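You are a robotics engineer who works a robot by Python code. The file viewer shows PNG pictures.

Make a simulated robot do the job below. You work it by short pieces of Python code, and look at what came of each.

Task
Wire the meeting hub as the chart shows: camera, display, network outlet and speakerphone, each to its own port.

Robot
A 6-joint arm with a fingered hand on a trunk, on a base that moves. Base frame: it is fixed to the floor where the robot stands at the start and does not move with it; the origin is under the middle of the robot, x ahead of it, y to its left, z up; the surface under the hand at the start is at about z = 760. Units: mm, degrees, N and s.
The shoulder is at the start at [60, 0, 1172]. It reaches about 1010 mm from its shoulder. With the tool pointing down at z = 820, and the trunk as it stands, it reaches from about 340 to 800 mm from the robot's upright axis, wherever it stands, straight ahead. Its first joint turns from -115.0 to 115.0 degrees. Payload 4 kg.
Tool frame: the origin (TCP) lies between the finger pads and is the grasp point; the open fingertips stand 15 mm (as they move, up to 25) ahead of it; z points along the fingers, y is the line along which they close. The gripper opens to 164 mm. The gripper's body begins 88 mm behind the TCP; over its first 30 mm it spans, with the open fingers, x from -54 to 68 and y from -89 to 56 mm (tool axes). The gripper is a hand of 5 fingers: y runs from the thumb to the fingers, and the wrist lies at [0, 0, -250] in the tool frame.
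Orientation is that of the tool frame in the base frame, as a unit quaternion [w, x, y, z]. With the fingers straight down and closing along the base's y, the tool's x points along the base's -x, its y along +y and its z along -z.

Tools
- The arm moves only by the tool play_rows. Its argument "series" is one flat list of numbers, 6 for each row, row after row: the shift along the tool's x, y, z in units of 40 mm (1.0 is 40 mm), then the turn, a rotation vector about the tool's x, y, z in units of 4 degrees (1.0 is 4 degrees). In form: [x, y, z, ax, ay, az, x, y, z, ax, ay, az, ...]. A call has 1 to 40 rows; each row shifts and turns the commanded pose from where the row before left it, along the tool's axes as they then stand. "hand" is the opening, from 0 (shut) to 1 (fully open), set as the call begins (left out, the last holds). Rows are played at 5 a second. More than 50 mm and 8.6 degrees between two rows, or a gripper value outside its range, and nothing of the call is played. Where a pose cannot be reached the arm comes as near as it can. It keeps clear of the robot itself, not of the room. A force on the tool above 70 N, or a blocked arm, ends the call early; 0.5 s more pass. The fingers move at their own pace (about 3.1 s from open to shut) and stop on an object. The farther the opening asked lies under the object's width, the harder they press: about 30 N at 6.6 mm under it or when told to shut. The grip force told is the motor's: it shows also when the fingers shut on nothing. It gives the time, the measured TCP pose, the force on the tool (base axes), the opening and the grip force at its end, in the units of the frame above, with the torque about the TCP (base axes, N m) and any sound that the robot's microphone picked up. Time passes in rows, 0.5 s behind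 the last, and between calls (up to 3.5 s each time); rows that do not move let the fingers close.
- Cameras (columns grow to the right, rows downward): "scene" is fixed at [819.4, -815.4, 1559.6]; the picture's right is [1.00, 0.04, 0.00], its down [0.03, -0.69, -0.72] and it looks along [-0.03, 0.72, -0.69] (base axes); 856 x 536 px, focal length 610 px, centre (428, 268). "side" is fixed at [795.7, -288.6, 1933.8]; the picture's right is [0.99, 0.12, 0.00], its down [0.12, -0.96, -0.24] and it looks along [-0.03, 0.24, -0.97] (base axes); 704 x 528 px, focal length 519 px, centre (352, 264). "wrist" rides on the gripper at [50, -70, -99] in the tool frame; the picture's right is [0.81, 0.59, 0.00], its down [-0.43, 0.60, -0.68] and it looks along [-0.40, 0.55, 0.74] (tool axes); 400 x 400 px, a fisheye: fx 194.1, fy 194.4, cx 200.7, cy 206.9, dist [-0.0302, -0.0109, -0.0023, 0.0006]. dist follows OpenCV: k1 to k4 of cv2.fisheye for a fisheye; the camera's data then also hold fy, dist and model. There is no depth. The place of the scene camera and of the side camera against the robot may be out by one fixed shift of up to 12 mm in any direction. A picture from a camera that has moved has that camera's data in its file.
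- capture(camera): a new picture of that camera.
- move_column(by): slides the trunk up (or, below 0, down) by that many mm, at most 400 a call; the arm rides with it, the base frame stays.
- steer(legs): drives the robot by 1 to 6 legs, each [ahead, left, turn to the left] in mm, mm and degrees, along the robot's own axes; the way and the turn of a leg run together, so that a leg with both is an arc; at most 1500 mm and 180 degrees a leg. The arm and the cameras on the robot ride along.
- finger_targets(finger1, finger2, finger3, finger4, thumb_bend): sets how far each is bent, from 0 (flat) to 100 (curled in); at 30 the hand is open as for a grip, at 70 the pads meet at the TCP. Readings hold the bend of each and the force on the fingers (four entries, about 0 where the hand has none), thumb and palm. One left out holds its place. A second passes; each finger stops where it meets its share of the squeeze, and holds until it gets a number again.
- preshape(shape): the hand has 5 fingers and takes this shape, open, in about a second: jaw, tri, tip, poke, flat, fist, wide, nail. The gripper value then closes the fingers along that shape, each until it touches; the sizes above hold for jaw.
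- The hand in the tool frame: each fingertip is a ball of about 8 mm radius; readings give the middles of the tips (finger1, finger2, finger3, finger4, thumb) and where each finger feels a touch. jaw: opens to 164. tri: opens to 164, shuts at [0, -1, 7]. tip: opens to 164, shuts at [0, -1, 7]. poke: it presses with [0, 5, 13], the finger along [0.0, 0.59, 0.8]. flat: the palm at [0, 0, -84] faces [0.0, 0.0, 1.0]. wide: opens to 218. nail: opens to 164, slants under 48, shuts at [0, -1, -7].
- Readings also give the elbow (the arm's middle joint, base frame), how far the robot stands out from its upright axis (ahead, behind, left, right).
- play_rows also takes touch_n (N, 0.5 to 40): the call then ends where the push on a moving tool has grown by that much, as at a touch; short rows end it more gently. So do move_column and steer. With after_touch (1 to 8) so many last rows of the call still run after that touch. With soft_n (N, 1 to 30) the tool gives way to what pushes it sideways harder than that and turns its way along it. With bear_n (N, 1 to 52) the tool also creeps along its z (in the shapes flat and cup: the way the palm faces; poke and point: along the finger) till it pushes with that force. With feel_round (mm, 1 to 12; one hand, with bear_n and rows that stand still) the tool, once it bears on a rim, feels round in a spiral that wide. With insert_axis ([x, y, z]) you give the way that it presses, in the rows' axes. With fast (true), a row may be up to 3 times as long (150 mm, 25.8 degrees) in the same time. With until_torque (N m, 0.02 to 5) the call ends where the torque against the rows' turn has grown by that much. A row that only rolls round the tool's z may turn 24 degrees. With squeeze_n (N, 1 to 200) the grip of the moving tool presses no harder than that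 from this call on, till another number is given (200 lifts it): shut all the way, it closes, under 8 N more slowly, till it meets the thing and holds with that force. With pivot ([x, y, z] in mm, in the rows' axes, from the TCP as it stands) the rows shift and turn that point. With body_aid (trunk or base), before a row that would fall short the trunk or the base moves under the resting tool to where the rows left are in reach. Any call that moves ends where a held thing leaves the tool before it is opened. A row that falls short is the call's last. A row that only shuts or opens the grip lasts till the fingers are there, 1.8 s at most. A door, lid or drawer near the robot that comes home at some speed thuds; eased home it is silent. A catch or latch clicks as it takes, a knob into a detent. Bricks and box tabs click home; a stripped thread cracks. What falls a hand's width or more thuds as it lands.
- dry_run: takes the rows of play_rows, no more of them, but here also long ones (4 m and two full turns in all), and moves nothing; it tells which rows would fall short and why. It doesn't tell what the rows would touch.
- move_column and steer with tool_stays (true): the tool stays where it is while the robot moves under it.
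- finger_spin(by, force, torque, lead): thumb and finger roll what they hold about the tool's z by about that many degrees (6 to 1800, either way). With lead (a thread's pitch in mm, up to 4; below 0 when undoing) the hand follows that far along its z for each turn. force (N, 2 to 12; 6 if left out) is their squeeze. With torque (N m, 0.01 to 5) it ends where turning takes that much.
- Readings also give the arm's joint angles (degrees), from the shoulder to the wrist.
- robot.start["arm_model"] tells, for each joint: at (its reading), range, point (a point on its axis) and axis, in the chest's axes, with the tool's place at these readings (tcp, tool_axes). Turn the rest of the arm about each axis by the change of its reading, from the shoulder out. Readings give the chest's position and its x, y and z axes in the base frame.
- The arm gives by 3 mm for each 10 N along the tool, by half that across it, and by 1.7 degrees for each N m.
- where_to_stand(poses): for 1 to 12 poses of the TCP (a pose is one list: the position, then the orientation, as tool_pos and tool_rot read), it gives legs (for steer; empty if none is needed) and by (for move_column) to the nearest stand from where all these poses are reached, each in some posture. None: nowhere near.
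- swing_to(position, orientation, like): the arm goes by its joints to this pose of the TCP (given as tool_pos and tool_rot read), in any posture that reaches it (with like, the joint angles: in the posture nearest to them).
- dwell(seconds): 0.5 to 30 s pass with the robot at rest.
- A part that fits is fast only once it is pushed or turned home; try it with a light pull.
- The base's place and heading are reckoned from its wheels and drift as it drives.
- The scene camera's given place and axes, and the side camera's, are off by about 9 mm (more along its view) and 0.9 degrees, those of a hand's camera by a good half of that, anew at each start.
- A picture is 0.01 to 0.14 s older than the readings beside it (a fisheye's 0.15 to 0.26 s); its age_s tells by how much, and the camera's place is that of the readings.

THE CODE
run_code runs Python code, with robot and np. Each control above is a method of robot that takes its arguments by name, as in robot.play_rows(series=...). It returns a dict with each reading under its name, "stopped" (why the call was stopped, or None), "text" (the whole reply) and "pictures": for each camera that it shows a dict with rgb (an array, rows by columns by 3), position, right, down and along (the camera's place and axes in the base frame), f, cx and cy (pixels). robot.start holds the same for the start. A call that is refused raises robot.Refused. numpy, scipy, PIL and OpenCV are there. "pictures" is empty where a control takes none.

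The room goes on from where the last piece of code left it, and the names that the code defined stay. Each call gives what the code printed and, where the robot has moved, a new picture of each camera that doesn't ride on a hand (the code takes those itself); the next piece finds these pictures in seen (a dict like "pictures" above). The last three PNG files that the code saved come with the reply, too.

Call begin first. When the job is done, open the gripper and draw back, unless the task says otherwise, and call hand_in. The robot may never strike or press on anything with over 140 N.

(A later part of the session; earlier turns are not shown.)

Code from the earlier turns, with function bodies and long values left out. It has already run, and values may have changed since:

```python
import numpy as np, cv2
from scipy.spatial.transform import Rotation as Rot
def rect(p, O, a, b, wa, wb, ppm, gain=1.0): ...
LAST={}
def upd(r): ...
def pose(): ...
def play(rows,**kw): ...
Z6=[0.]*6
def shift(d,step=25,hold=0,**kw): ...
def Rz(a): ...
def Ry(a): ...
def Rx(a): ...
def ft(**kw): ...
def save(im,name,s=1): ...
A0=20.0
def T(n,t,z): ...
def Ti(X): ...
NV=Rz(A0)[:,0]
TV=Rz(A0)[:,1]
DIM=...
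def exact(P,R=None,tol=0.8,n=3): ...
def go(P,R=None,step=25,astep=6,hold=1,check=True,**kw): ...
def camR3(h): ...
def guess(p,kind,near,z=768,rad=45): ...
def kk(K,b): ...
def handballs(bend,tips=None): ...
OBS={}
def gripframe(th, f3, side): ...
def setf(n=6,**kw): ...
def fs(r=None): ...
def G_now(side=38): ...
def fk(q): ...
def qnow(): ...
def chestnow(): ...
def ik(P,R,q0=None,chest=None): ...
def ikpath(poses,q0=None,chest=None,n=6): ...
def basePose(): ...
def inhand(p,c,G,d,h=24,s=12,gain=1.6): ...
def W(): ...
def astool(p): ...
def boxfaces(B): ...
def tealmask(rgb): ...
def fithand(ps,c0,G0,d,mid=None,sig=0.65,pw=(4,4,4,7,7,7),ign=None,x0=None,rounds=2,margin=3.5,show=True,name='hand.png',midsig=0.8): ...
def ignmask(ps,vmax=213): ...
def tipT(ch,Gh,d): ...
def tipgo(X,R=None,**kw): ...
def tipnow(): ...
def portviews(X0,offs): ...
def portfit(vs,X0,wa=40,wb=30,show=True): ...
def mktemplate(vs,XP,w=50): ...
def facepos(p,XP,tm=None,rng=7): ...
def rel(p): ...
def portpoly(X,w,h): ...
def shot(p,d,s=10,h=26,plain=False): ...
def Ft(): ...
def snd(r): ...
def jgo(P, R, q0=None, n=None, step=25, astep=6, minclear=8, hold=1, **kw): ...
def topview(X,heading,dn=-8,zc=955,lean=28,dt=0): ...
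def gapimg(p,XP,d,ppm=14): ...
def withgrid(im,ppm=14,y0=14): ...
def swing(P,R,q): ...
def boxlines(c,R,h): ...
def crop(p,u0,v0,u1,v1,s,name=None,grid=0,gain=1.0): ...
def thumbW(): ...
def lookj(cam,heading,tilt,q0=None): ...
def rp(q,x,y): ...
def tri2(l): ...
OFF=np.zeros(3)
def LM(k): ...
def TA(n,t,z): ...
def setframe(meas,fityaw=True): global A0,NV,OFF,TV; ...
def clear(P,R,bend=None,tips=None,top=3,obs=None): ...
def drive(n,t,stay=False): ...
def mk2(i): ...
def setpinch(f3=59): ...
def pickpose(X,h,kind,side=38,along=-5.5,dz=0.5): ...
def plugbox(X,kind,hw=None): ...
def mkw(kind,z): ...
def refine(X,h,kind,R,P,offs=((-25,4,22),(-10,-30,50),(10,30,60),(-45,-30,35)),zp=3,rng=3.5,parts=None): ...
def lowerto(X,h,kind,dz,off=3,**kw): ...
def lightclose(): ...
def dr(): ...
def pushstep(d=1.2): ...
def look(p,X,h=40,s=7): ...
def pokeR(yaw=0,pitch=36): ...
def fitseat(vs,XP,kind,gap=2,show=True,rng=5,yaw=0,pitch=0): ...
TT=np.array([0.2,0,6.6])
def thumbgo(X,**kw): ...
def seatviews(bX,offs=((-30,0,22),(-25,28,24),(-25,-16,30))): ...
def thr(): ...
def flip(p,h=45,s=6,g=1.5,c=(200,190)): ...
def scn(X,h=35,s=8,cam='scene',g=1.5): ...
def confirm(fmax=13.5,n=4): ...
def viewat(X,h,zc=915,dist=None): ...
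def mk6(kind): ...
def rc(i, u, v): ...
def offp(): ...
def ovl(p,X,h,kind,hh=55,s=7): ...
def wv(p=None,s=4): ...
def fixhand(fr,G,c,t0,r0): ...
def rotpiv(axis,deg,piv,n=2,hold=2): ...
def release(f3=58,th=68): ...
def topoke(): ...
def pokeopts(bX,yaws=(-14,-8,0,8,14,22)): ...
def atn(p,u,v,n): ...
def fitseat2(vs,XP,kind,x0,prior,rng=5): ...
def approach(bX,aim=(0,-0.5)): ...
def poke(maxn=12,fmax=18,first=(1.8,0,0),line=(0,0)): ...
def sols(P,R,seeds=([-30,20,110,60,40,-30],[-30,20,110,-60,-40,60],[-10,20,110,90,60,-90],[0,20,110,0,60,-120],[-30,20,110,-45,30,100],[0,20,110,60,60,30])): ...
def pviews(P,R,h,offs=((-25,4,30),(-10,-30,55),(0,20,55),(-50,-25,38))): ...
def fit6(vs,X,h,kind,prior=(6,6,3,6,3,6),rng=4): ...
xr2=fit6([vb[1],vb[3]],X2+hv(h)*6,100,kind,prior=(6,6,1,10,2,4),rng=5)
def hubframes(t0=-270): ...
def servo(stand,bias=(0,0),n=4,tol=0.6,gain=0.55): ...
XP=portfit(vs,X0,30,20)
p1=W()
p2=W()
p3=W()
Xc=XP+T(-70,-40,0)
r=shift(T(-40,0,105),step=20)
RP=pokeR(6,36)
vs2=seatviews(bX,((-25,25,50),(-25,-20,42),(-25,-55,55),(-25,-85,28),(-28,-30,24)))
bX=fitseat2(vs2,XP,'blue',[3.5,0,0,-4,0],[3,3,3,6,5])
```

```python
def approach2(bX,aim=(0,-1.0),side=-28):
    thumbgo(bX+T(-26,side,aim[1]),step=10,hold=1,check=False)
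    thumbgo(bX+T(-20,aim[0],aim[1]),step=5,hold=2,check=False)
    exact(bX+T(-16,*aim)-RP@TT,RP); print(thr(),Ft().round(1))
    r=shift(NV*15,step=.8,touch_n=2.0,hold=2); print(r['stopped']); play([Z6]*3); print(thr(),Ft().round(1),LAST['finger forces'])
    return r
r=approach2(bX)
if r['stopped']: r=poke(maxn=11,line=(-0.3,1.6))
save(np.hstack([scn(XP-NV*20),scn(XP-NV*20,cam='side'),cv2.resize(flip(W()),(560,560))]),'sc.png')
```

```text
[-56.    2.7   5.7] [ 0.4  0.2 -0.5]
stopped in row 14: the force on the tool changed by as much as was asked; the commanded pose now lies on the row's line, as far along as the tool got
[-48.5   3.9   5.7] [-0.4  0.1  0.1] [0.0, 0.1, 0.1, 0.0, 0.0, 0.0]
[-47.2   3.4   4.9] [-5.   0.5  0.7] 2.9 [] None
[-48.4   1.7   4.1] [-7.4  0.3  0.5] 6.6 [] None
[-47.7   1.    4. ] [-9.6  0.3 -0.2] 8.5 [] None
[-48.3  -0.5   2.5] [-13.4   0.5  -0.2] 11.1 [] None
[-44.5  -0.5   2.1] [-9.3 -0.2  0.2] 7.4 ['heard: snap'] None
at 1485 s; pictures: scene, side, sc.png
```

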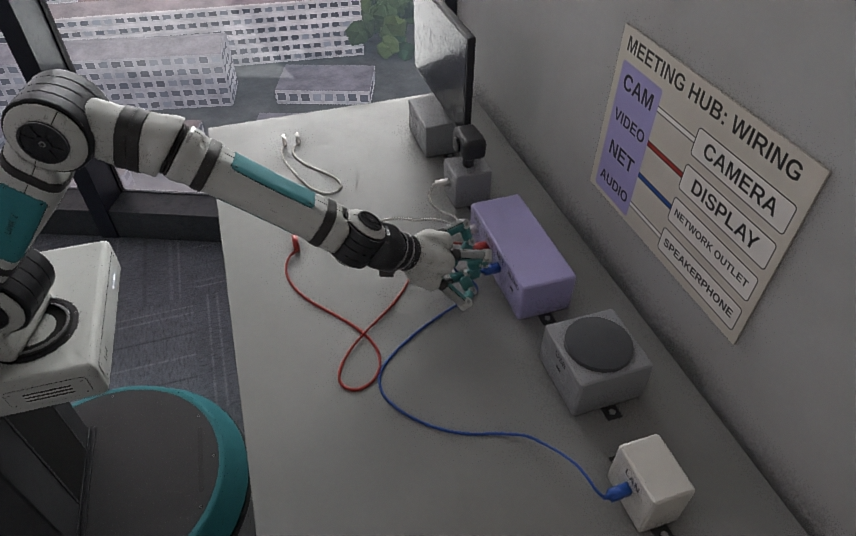

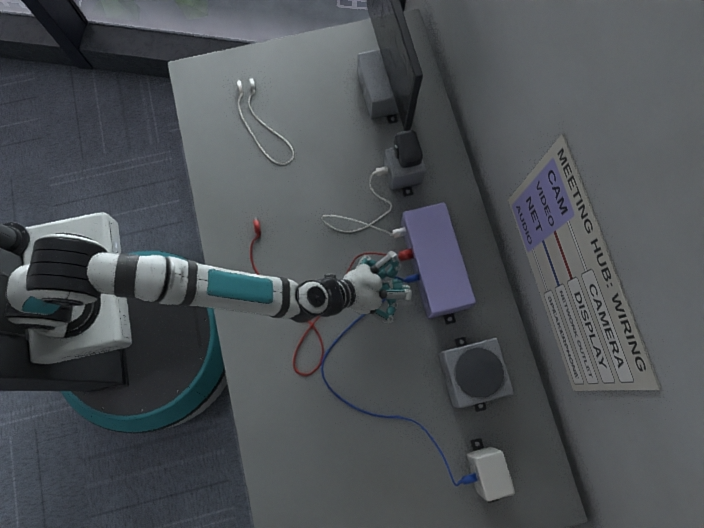

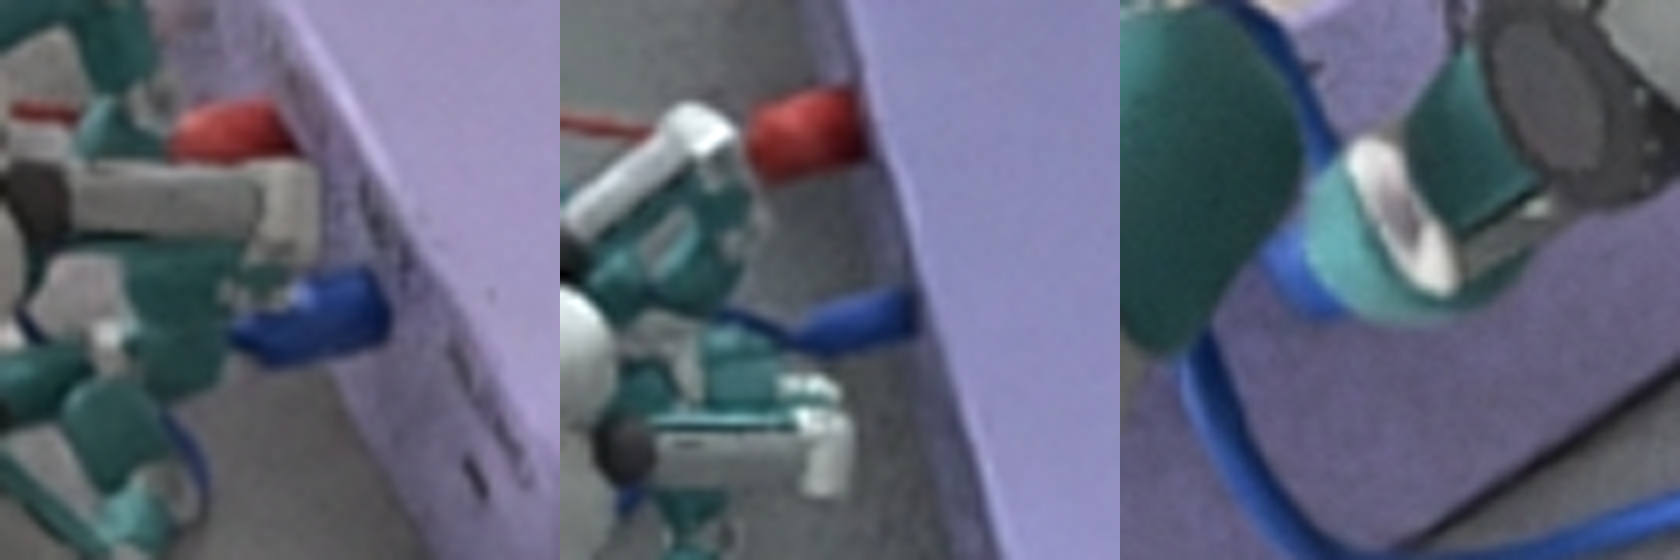

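```python
confirm()
OBS['NETplug']=(812,853,-341,-321,795,815)
r=shift(T(-10,-35,0),step=5,touch_n=2.5); print(r['stopped']); r=shift(T(-30,-10,25),step=8,touch_n=2.5); print(r['stopped'])
shift(T(-60,0,120),step=25)
r=upd(robot.preshape(shape='jaw')); play([Z6]*3,hand=1.0)
setpinch()
# display reach with typical grips
for k,(G_,c_,b) in {'r1':(None,None,None)}.items(): pass
for sk,f3,th in [(14,[-6,18.8,8.2],[-0.3,-1,3.1])]:
    for side,pit in [(48,-5)]:
        c_,G_=gripframe(th,f3,side); G_=G_@Ry(pit); R_=Rz(A0)@G_.T; tp_=c_+G_[:,0]*(7+22.5)+G_[:,1]*2.5
        print(sols(LM('disp')+T(8,0,0)-R_@tp_,R_),sols(LM('disp')+T(-70,0,20)-R_@tp_,R_))
        for b1 in (0,10,20,30,33,36,38,40,42,45):
            print(b1,[[x for x in clear(LM('disp')+T(ins,0,0)-R_@tp_,R_,[b1,90,64,100,78],None,top=300) if x[1].startswith('f1')][0] for ins in (0,7,13)])
print(clear(LM('disp')+T(13,0,0)-R_@tp_,R_,[38,90,64,100,78],None,top=8))
```

```text
[-44.1  -0.2   2. ] [-8.9 -0.3  0.5] []
[-44.   -0.1   2.1] [-9.1 -0.5  0.4] []
[-43.4  -0.6   2.1] [-11.4  -0.6   1. ] []
[-43.7  -0.3   2.2] [-15.3  -1.9   1.4] []
[] None
None
None
[0.0, 90.0, 59.0, 100.0, 73.0] [[111.2, -36.0, -10.9], [-9.7, -13.0, -28.3], [-17.2, 24.8, 6.7], [21.2, 5.6, -51.4], [-0.9, -3.4, 3.1]]
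[([-20.0, 44.0, 82.0, 124.0, 28.0, 32.0], 40), ([-20.0, 44.0, 82.0, -56.0, -28.0, -148.0], 24)] [([-22.0, 33.0, 99.0, 135.0, 30.0, 21.0], 29), ([-22.0, 33.0, 99.0, -45.0, -30.0, -159.0], 13)]
0 [('mon', 'f1tip', -6.5), ('mon', 'f1tip', -13.5), ('mon', 'f1tip', -18.5)]
10 [('mon', 'f1tip', -6.6), ('mon', 'f1tip', -13.6), ('mon', 'f1tip', -16.4)]
20 [('mon', 'f1tip', -3.4), ('mon', 'f1tip', -8.1), ('mon', 'f1tip', -8.2)]
30 [('mon', 'f1tip', 3.3), ('mon', 'f1tip', 0.2), ('mon', 'f1tip', -2.4)]
33 [('disp', 'f1tip', 4.9), ('mon', 'f1tip', 4.2), ('mon', 'f1tip', 1.8)]
36 [('disp', 'f1tip', 1.9), ('disp', 'f1tip', 1.9), ('disp', 'f1tip', 1.9)]
38 [('disp', 'f1tip', -0.0), ('disp', 'f1tip', -0.0), ('disp', 'f1tip', -0.0)]
40 [('disp', 'f1tip', -2.0), ('disp', 'f1tip', -2.0), ('disp', 'f1tip', -2.0)]
42 [('disp', 'f1tip', -3.9), ('disp', 'f1tip', -3.9), ('disp', 'f1tip', -3.9)]
45 [('disp', 'f1tip', -6.9), ('disp', 'f1tip', -6.9), ('disp', 'f1tip', -6.9)]
[('disp', 'f1tip', -0.0), ('disp', 'f1mid', 8.1), ('table', 'f3prox', 8.2), ('table', 'f3mid', 8.2), ('mon', 'f1tip', 9.1), ('disp', 'f5tip', 13.2), ('disp', 'f1prox', 13.9), ('disp', 'f3tip', 14.3)]
at 1516 s; pictures: scene, side
```

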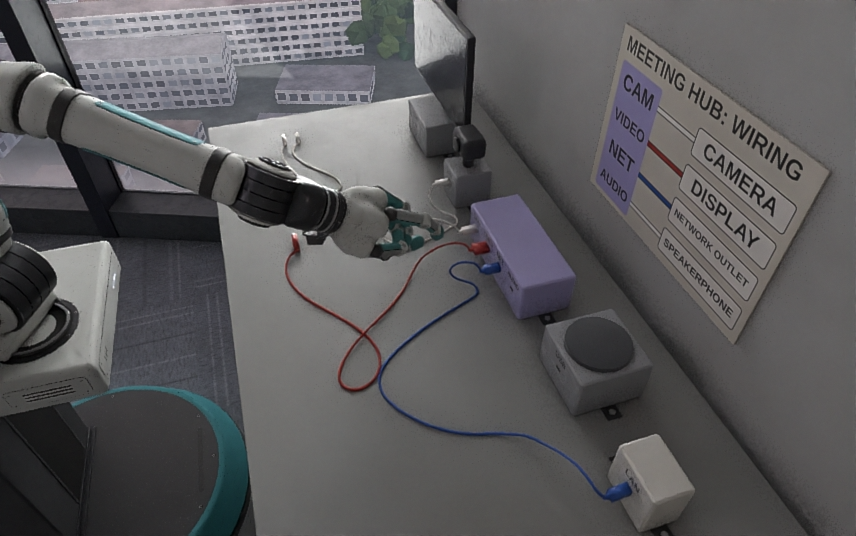

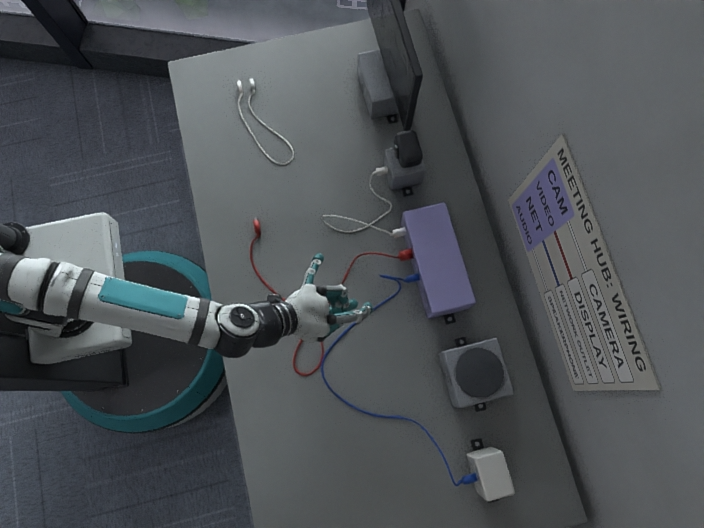

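```python
setf(finger1=33); print(LAST['bend'],LAST['fingertips'])
kind='red'; D=DIM[kind]
X=np.array([xr2[0],xr2[1],771.7]); h=100
P,R=pickpose(X,h,kind,side=43)
print(sols(P+[0,0,100],R),qnow().round(),clear(P,R,top=6))
jgo(P+[0,0,100],R,np.array([12,0,125,50,60,-65.]),astep=7); print(qnow().round())
vb=pviews(P,R,h,offs=((-28,4,34),(-12,-30,55),(-8,22,60),(-50,-25,42)))
xr2=fit6(vb,X,h,kind,prior=(6,6,3,10,3,6),rng=5)
```

```text
[33.0, 90.0, 59.0, 100.0, 73.0] [[78.2, -26.3, 7.5], [-9.7, -13.0, -28.3], [-17.2, 24.8, 6.7], [21.2, 5.6, -51.4], [-0.9, -3.4, 3.1]]
[([11.0, -7.0, 129.0, 54.0, 54.0, -60.0], 11), ([11.0, -7.0, 129.0, -126.0, -54.0, 120.0], 11)] [ 24.   6. 105.  56.  31. -72.] [('table', 'f5tip', 1.1), ('table', 'f5mid', 2.5), ('table', 'f3tip', 5.9), ('table', 'f5prox', 6.8), ('table', 'f2tip', 14.0), ('table', 'f4prox', 15.2)]
[ 10.  -8. 129.  54.  54. -59.]
n 181 med abs 0.38 rms 0.55
[525.39  77.17 772.01 108.43   0.27  -2.49] [ 520.29 -117.06  772.01]
at 1531 s; pictures: scene, side, fit.png
```

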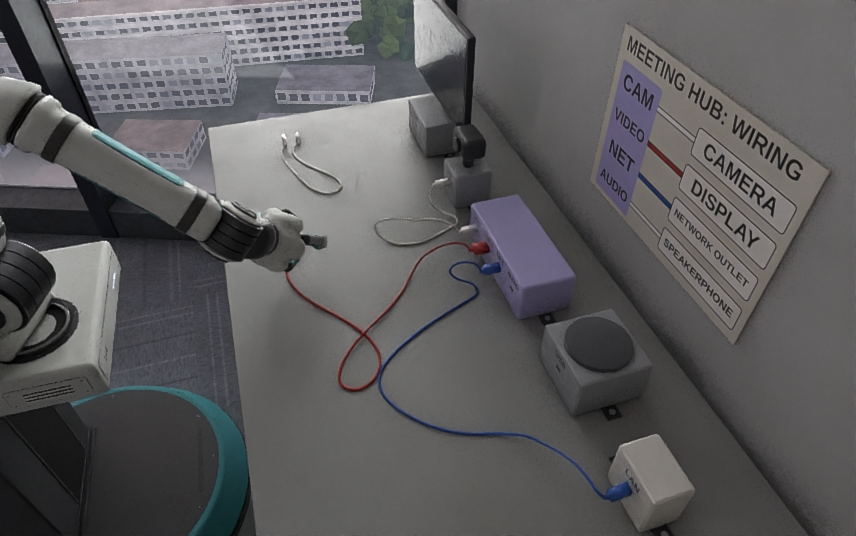

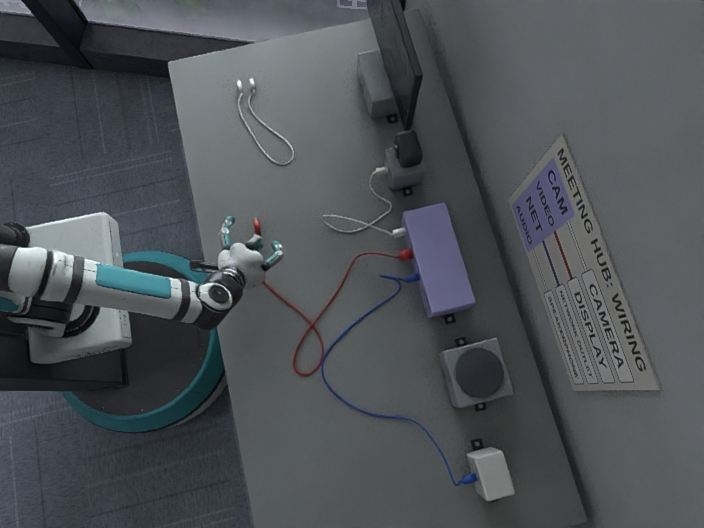

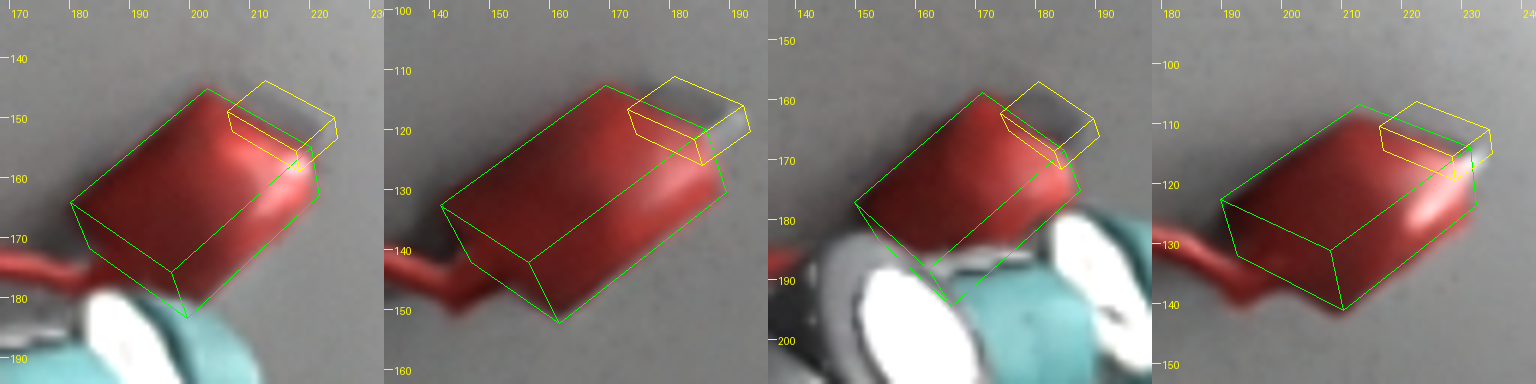

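```python
X=np.array([xr2[0],xr2[1],771.7]); h=108
P,R=lowerto(X,h,kind,0.5,side=44,along=-9.5); print(Ft().round(1),LAST['finger forces'])
lightclose(); print(offp())
p=W(); save(ovl(p,X,h,kind),'w0.png')
r=shift(np.array([0,0,7.]),step=1.5,hold=1); fs()
r=play([Z6],squeeze_n=30); r=ft(finger3=73.5,thumb_bend=73.5); fs(); play([Z6]*3); fs(); ims=[wv(s=5)]
r=ft(finger3=75,thumb_bend=74.3); fs(); play([Z6]*4); fs(); ims.append(wv(s=5))
save(np.hstack(ims),'w.png')
```

```text
lowered None off [1.3  4.03 1.13] [0.0, 0.0, 0.0, 0.0, 0.1, 0.0]
off [ 1.51  1.44 -0.57]
[0.1 0.3 0.2] [0.1, 0.1, 0.0, 0.1, 0.1, 0.0]
bend [33.0, 89.0, 62.0, 100.0, 72.0] f3 [-13.3  18.2  10.2] th [-0.6 -0.8  1.7] dist 24.4 skew 20 ff [0.0, 0.1, 1.0, 0.1, 1.0, 0.1] F [0.43, -0.28, 0.16]
bend [33.0, 89.0, 61.0, 100.0, 75.0] f3 [-12.   19.1  11.2] th [-0.2  0.3  0.3] dist 24.7 skew 26 ff [0.0, 0.1, 3.2, 0.0, 3.5, 0.0] F [-0.03, -0.17, 0.13]
bend [33.0, 89.0, 63.0, 100.0, 73.0] f3 [-10.9  16.9  10.1] th [ 0.  -2.   2.9] dist 23.0 skew 18 ff [0.0, 0.0, 3.6, 0.0, 3.7, 0.1] F [0.04, 0.16, 0.13]
[ 1.5  1.4 -0.6]
bend [33.0, 89.0, 63.0, 100.0, 73.0] f3 [-10.9  16.9  10.1] th [ 0.2 -2.1  1.7] dist 23.6 skew 21 ff [0.0, 0.1, 4.0, 0.0, 3.9, 0.0] F [-0.6, 0.3, -0.2]
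bend [33.0, 90.0, 63.0, 100.0, 74.0] f3 [-8.9 17.9  9.9] th [-0.1  0.   0.9] dist 21.9 skew 24 ff [0.0, 0.1, 12.1, 0.0, 12.2, 0.1] F [0.12, -0.01, 0.04]
bend [33.0, 90.0, 63.0, 100.0, 73.0] f3 [-8.6 17.7  9.8] th [-0.1 -1.3  1.2] dist 22.5 skew 22 ff [0.1, 0.0, 9.3, 0.0, 9.3, 0.0] F [-0.03, 0.06, -0.22]
bend [33.0, 90.0, 62.0, 100.0, 75.0] f3 [-8.  19.1 11.6] th [-0.6  1.2  0.8] dist 22.2 skew 29 ff [0.1, 0.1, 10.1, 0.1, 10.0, 0.1] F [0.25, 0.31, -0.41]
bend [33.0, 90.0, 62.0, 100.0, 75.0] f3 [-8.  19.1 11.6] th [-0.6  1.2  0.8] dist 22.2 skew 29 ff [0.0, 0.1, 9.5, 0.1, 9.4, 0.0] F [-0.02, 0.05, -0.14]
at 1549 s; pictures: scene, side, w0.png, w.png
```

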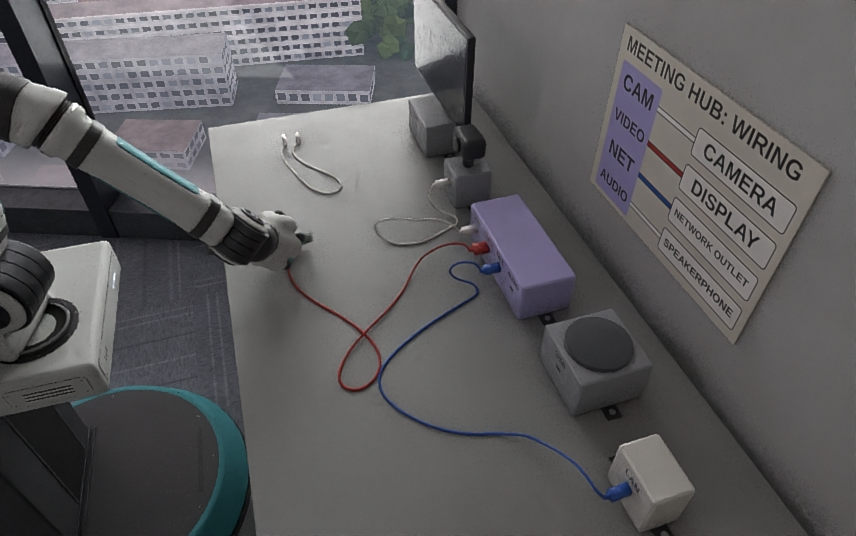

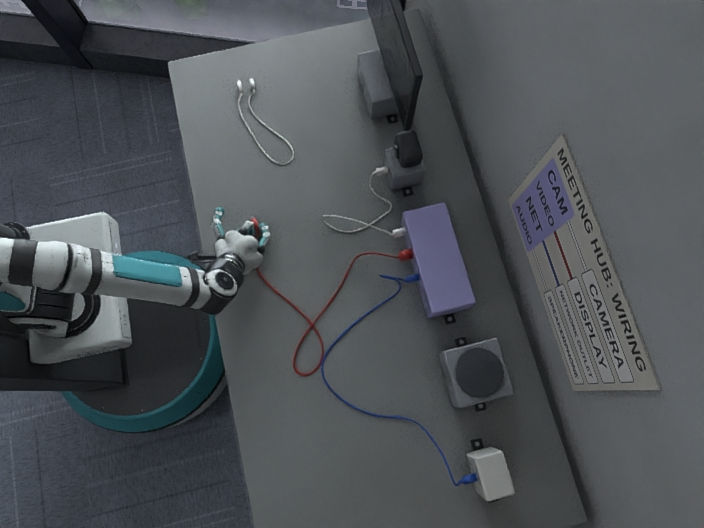

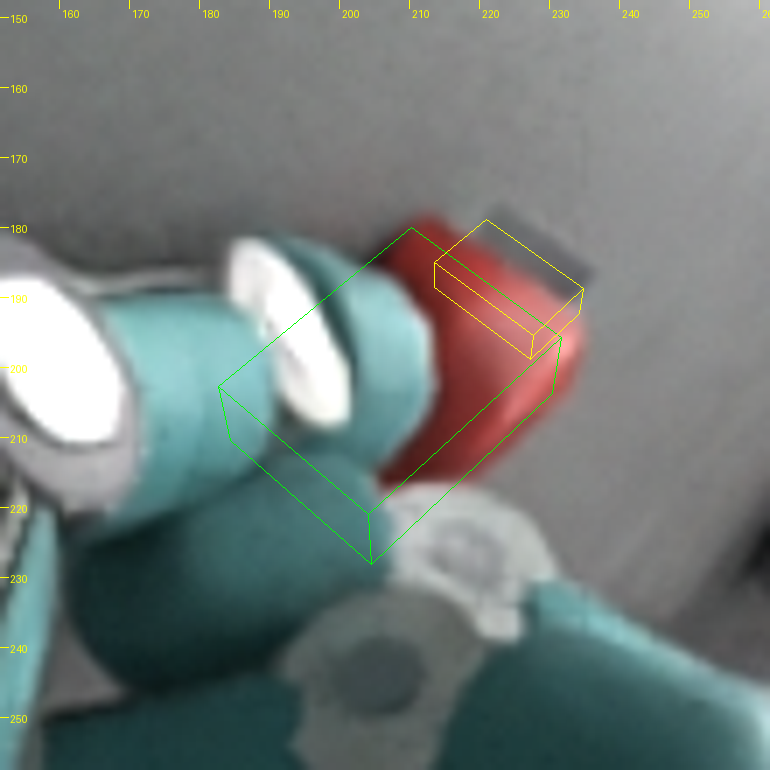

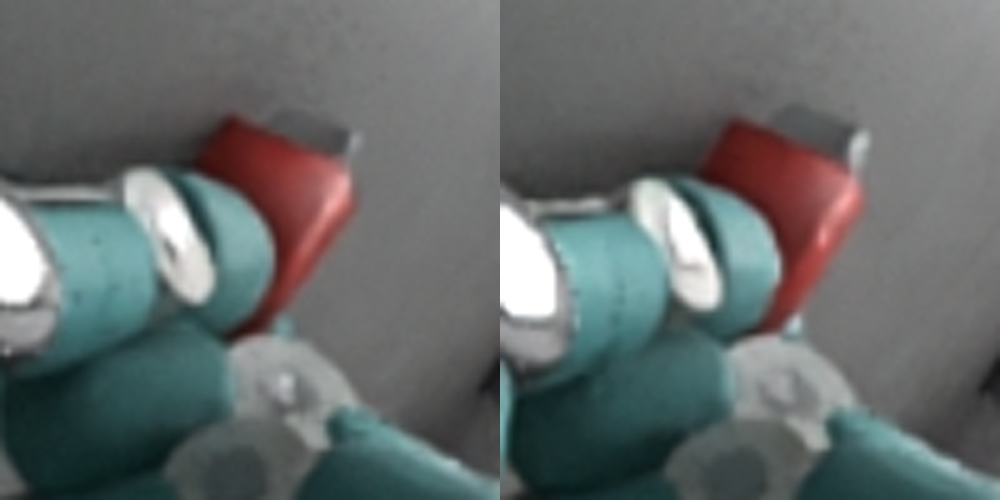

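```python
r=shift(np.array([0,0,10.]),step=2.5,hold=1); ims=[]
r=ft(finger3=76,thumb_bend=73); fs(); play([Z6]*4); fs(); ims.append(wv(s=5))
save(np.hstack(ims),'w.png')
```

```text
bend [33.0, 90.0, 67.0, 100.0, 71.0] f3 [-5.2 13.1  8.4] th [ 0.2 -6.1  6.7] dist 20.0 skew 5 ff [0.0, 0.0, 10.5, 0.0, 10.5, 0.1] F [-0.2, -0.24, -0.2]
bend [33.0, 90.0, 65.0, 100.0, 74.0] f3 [-6.1 16.   9.1] th [-1.  -3.4  4.3] dist 20.6 skew 13 ff [0.1, 0.1, 12.1, 0.1, 11.8, 0.0] F [0.15, -0.13, 0.01]
at 1552 s; pictures: scene, side, w.png
```

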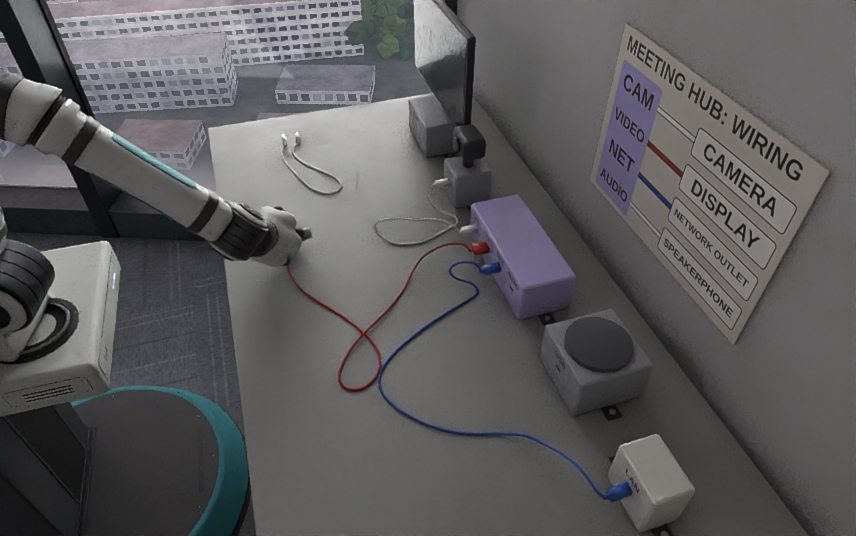

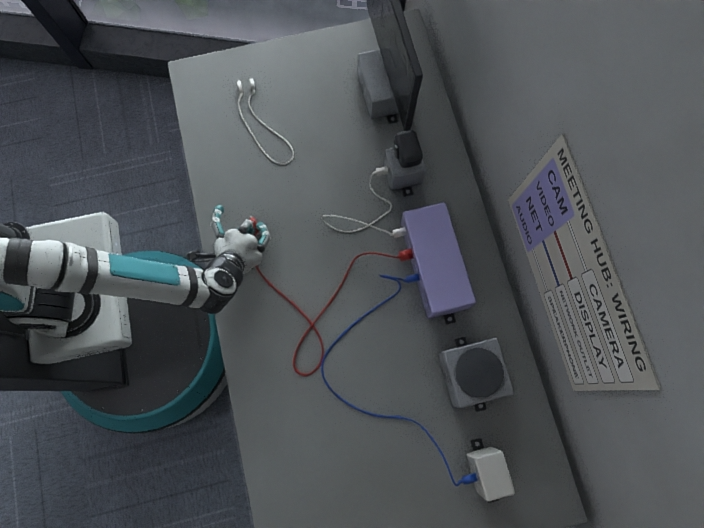

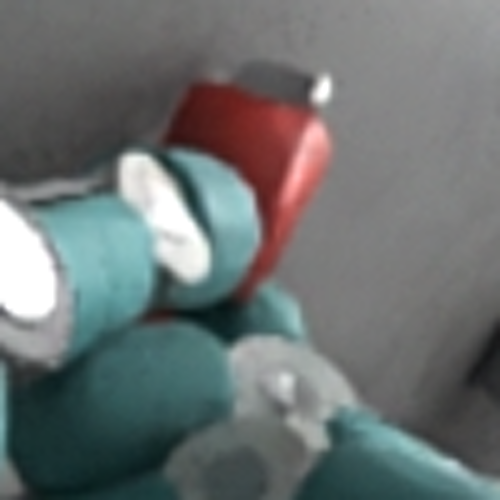

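```python
ims=[]
for i in range(3): play([Z6]*6); fs(); ims.append(wv(s=5))
save(np.hstack(ims),'w.png')
```

```text
bend [33.0, 90.0, 65.0, 100.0, 74.0] f3 [-6.1 16.   9.1] th [-1.  -3.4  4.3] dist 20.6 skew 13 ff [0.0, 0.0, 12.1, 0.0, 12.0, 0.0] F [0.01, -0.2, -0.07]
bend [33.0, 90.0, 65.0, 100.0, 74.0] f3 [-6.1 16.   9.1] th [-1.  -3.4  4.3] dist 20.6 skew 13 ff [0.0, 0.1, 12.2, 0.0, 11.9, 0.1] F [-0.16, 0.0, -0.4]
bend [33.0, 90.0, 65.0, 100.0, 74.0] f3 [-6.1 16.   9.1] th [-1.  -3.4  4.3] dist 20.6 skew 13 ff [0.1, 0.0, 12.1, 0.1, 11.9, 0.0] F [0.05, 0.01, -0.36]
at 1556 s; pictures: scene, side, w.png
```

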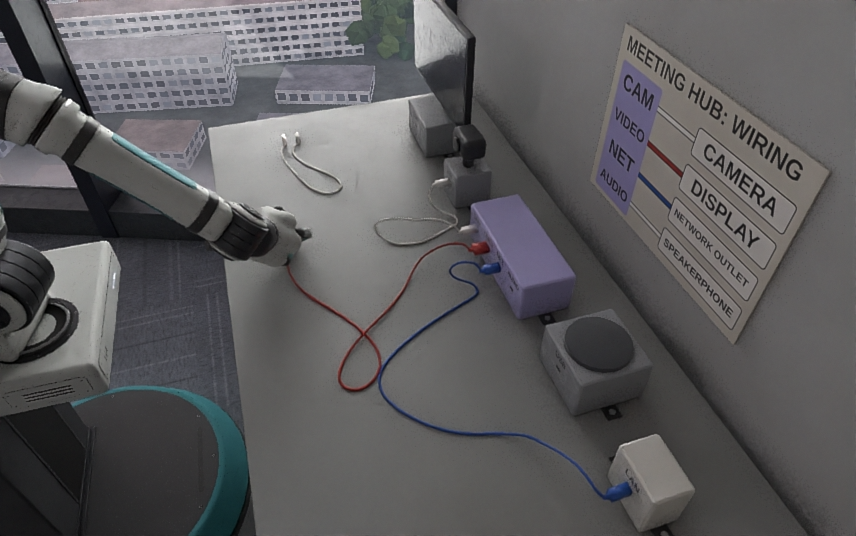

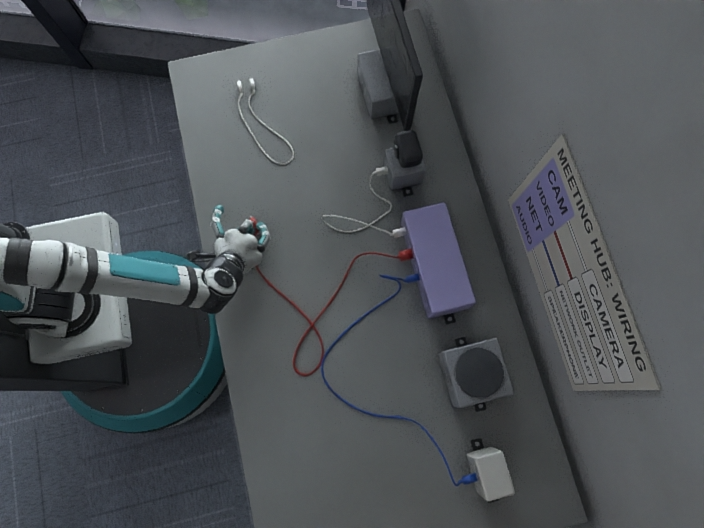

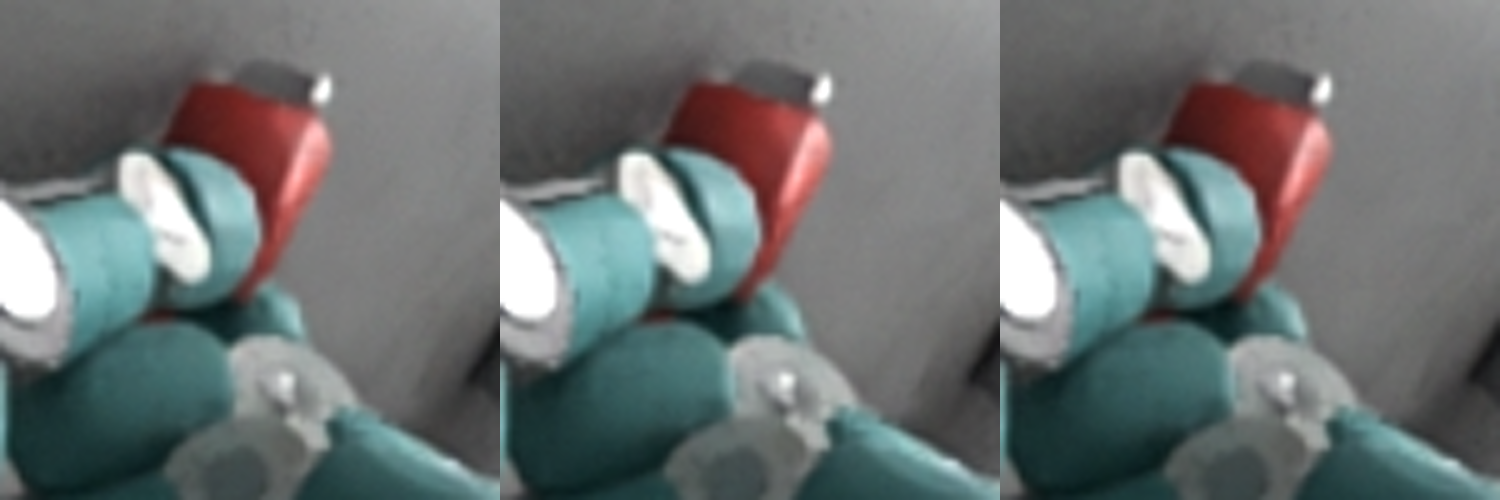

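```python
shift(np.array([0,0,55.]),step=10,hold=0)
c,G=G_now(side=55)
grp=[]
for P,R in [(TA(590,-130,865),Rz(75)@Rx(-75)@G.T),(TA(650,-170,870),Rz(50)@Rx(-55)@G.T),(TA(700,-220,880),Rz(30)@Rx(-30)@G.T),(TA(740,-250,900),Rz(A0)@G.T)]:
    r=jgo(P,R,step=15,astep=4.5,hold=4); fs(); grp.append(W()); print(qnow().round())
save(np.hstack([wv(p,4) for p in grp]),'w.png')
c,G=G_now(side=55); ign=ignmask(grp[1:])
ch,Gh,xh=fithand(grp[1:3],c+G[:,0]*12+G[:,1]*3.0,G,D,mid=c,ign=ign); print(G.T@(ch-c),np.degrees(Rot.from_matrix(G.T@Gh).as_rotvec()))
```

```text
bend [33.0, 90.0, 64.0, 100.0, 75.0] f3 [-6.1 16.   9.1] th [ 0.4 -2.8  4.1] dist 20.5 skew 14 ff [0.0, 0.1, 11.4, 0.0, 11.6, 0.1] F [-0.02, 0.12, -0.21]
[ 10.   2. 124.  71.  47. -29.]
bend [33.0, 90.0, 64.0, 100.0, 75.0] f3 [-6.1 16.   9.1] th [ 0.4 -2.8  4.1] dist 20.5 skew 14 ff [0.1, 0.0, 11.5, 0.1, 11.6, 0.0] F [0.33, 0.24, -0.16]
[ 11.   7. 118.  72.  41.   1.]
bend [33.0, 90.0, 64.0, 100.0, 75.0] f3 [-6.  17.1  8.7] th [ 0.4 -2.8  4.1] dist 21.4 skew 12 ff [0.1, 0.0, 11.0, 0.1, 11.4, 0.1] F [0.13, 0.32, -0.2]
[ 16.  14. 112.  83.  43.  20.]
jgo err 32.813644701172876 stopped in row 7: the held thing left the tool; the commanded pose is now the measured one
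bend [33.0, 90.0, 70.0, 100.0, 73.0] f3 [-5.5  7.2  6.5] th [ 0.  -3.3  2.7] dist 12.4 skew 18 ff [0.1, 0.0, 0.1, 0.0, 0.0, 0.0] F [0.9, 0.0, -0.2]
[ 18.  18. 109.  90.  49.  27.]
x [  1.13   2.69  -0.96  -7.31 -11.48   3.21] sd [0.2  0.13 0.29 0.27 0.22 0.15] cost 1947.5 1160
[13.13  5.69 -0.96] [ -7.31 -11.48   3.21]
at 1569 s; pictures: scene, side, w.png, hand.png
```

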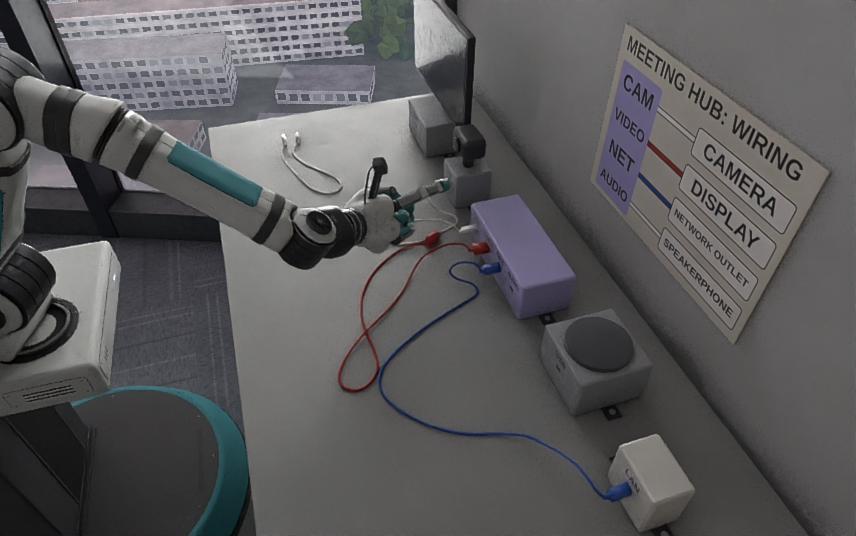

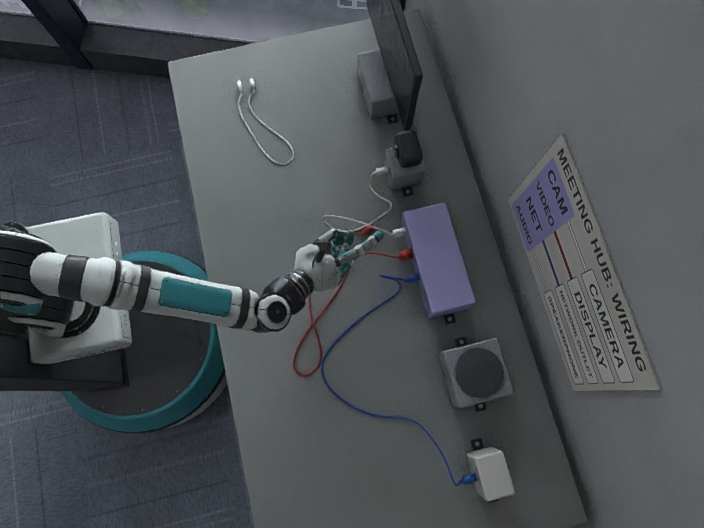

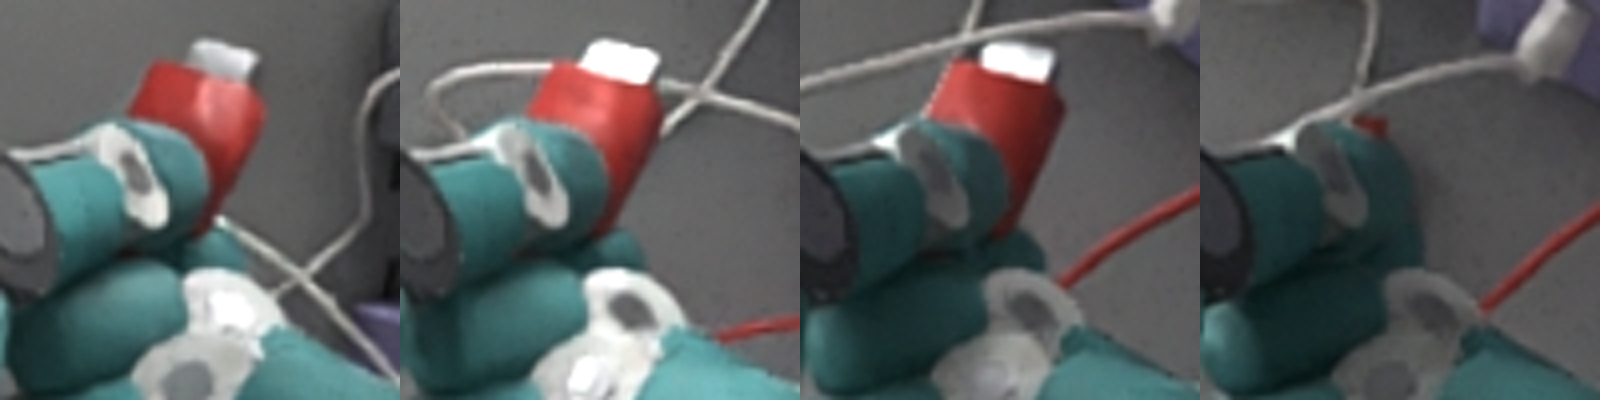

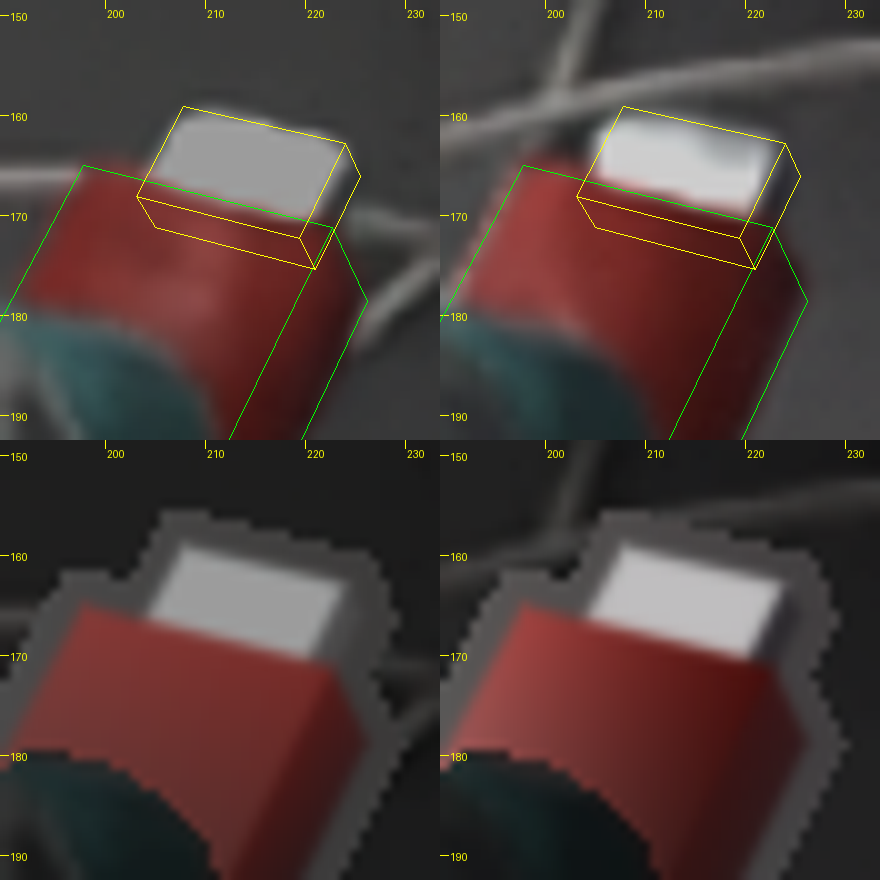

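```python
print(snd(LAST))
play([Z6],squeeze_n=200); setf(thumb_bend=72,finger3=59); print(LAST['bend'],LAST['fingertips'])
shift(T(-70,-30,30),step=15,hold=3); p=W()
Xd=guess(p,'red',TA(745,-205,768),z=768,rad=30); print(Ti(Xd)-OFF)
save(cv2.resize(np.clip(p['rgb'][40:240,120:320]*1.4,0,255).astype(np.uint8),None,fx=4.5,fy=4.5,interpolation=cv2.INTER_CUBIC),'w.png')
save(np.hstack([scn(Xd,h=45,s=8),scn(Xd,h=45,s=8,cam='side')]),'sc.png')
```

```text
[]
[33.0, 90.0, 59.0, 100.0, 72.0] [[78.2, -26.3, 7.5], [-8.8, -11.2, -28.7], [-17.8, 25.7, 5.9], [21.7, 5.9, -52.1], [-0.1, -3.6, 3.1]]
[ 871.97 -271.1   768.  ]
at 1574 s; pictures: scene, side, w.png, sc.png
```

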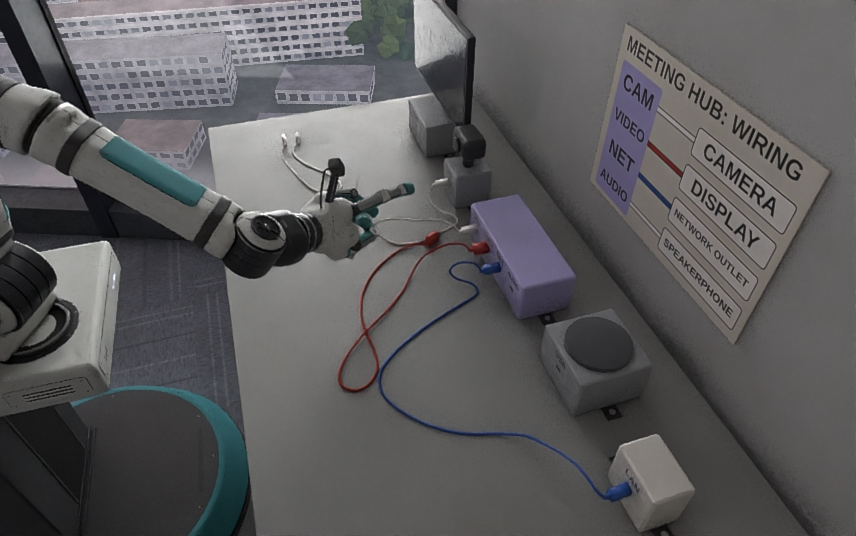

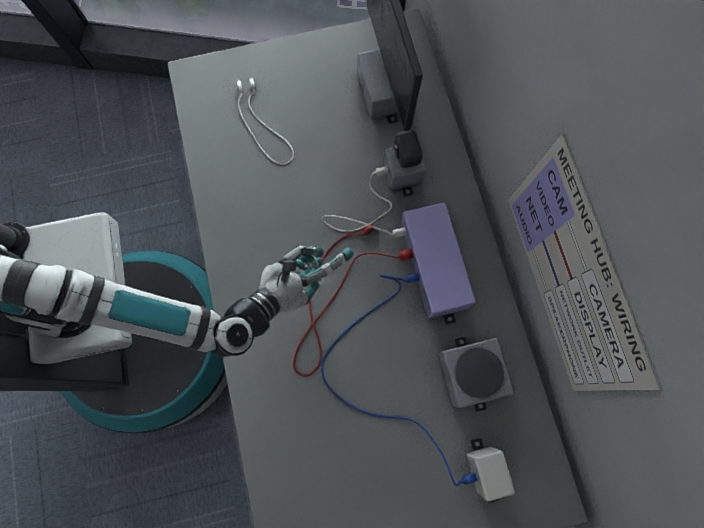

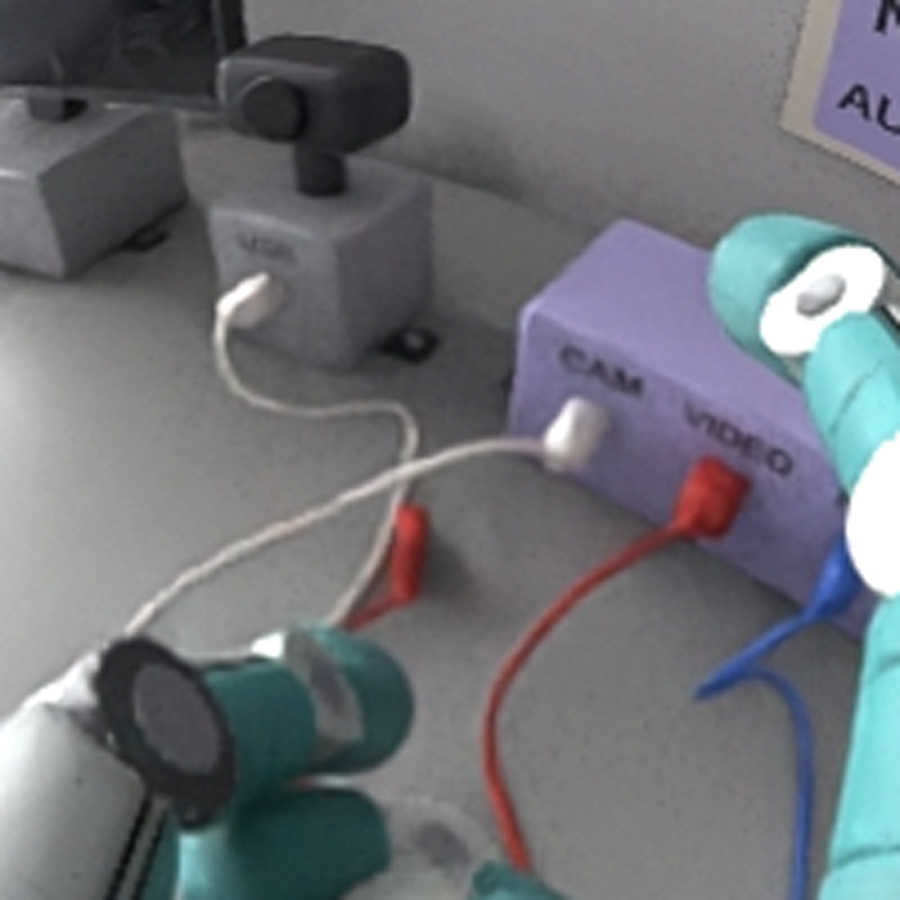

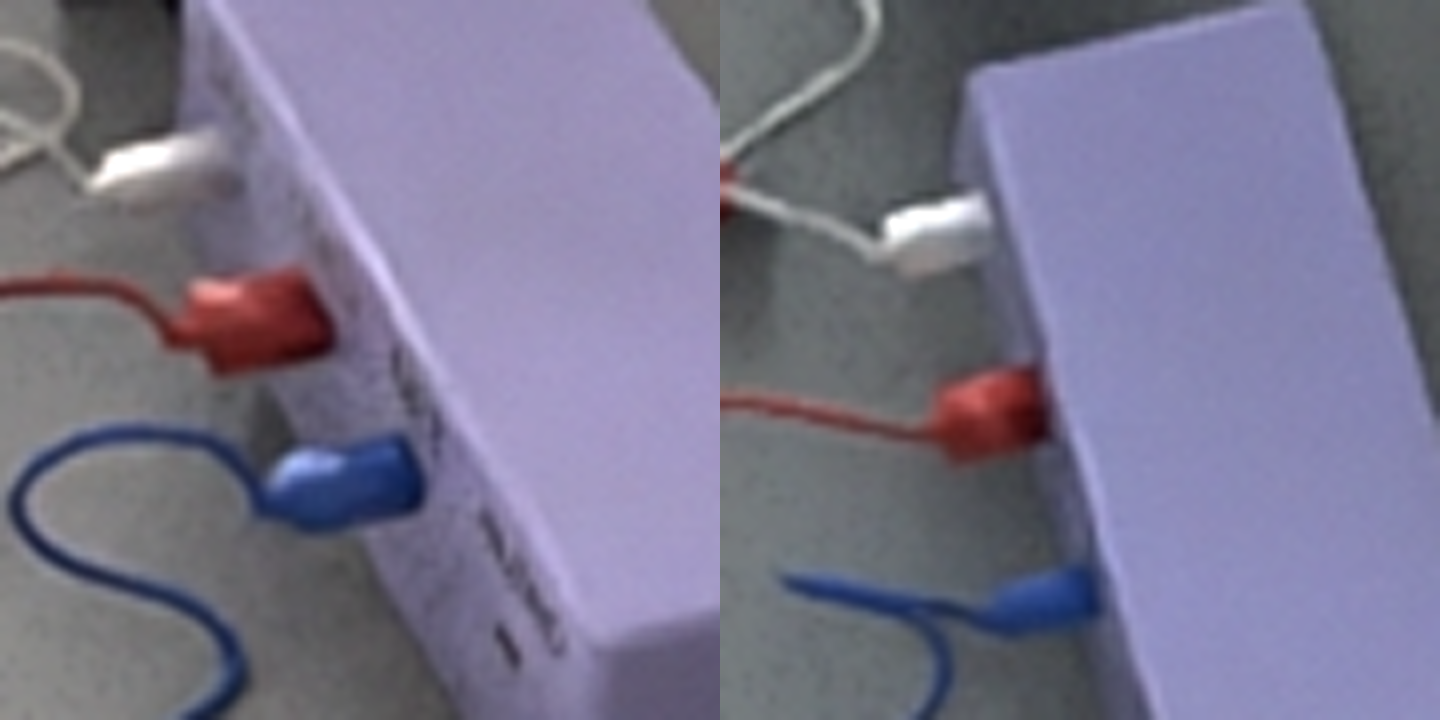

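```python
setf(finger1=0)
Xv=TA(680,-215,763)
R=camR3(A0+20); P=TA(620,-200,880); print(sols(P,R))
q,e=ik(P,R,np.array([0,20,90,0,65,0.])); jgo(P+[0,0,20],R,q,astep=7)
vw=[]
for P in (TA(630,-260,835),TA(650,-130,840)):
    go(P,R,step=20,hold=4); vw.append(W())
def grid(p,n0,t0,w=240,ppm=3.2,z=763,g=1.3):
    im=np.ascontiguousarray(rect(p,TA(n0,t0,z),-TV,-NV,w,w,ppm,g)).astype(np.uint8); S=im.shape[0]
    for k in range(-int(w/2)//20*20,int(w/2)+1,20):
        x=int(S/2+k*ppm); cv2.line(im,(x,0),(x,8),(255,255,0),1); cv2.putText(im,str(t0-k),(x-16,20),0,0.38,(255,255,0),1)
        cv2.line(im,(0,x),(8,x),(255,255,0),1); cv2.putText(im,str(n0-k),(10,x+4),0,0.38,(255,255,0),1)
    return im
save(np.hstack([grid(p,680,-220) for p in vw]),'r.png')
```

```text
[([-1.0, 20.0, 85.0, -0.0, 76.0, -56.0], 5), ([-1.0, 20.0, 85.0, 180.0, -76.0, 124.0], -16)]
at 1587 s; pictures: scene, side, r.png
```

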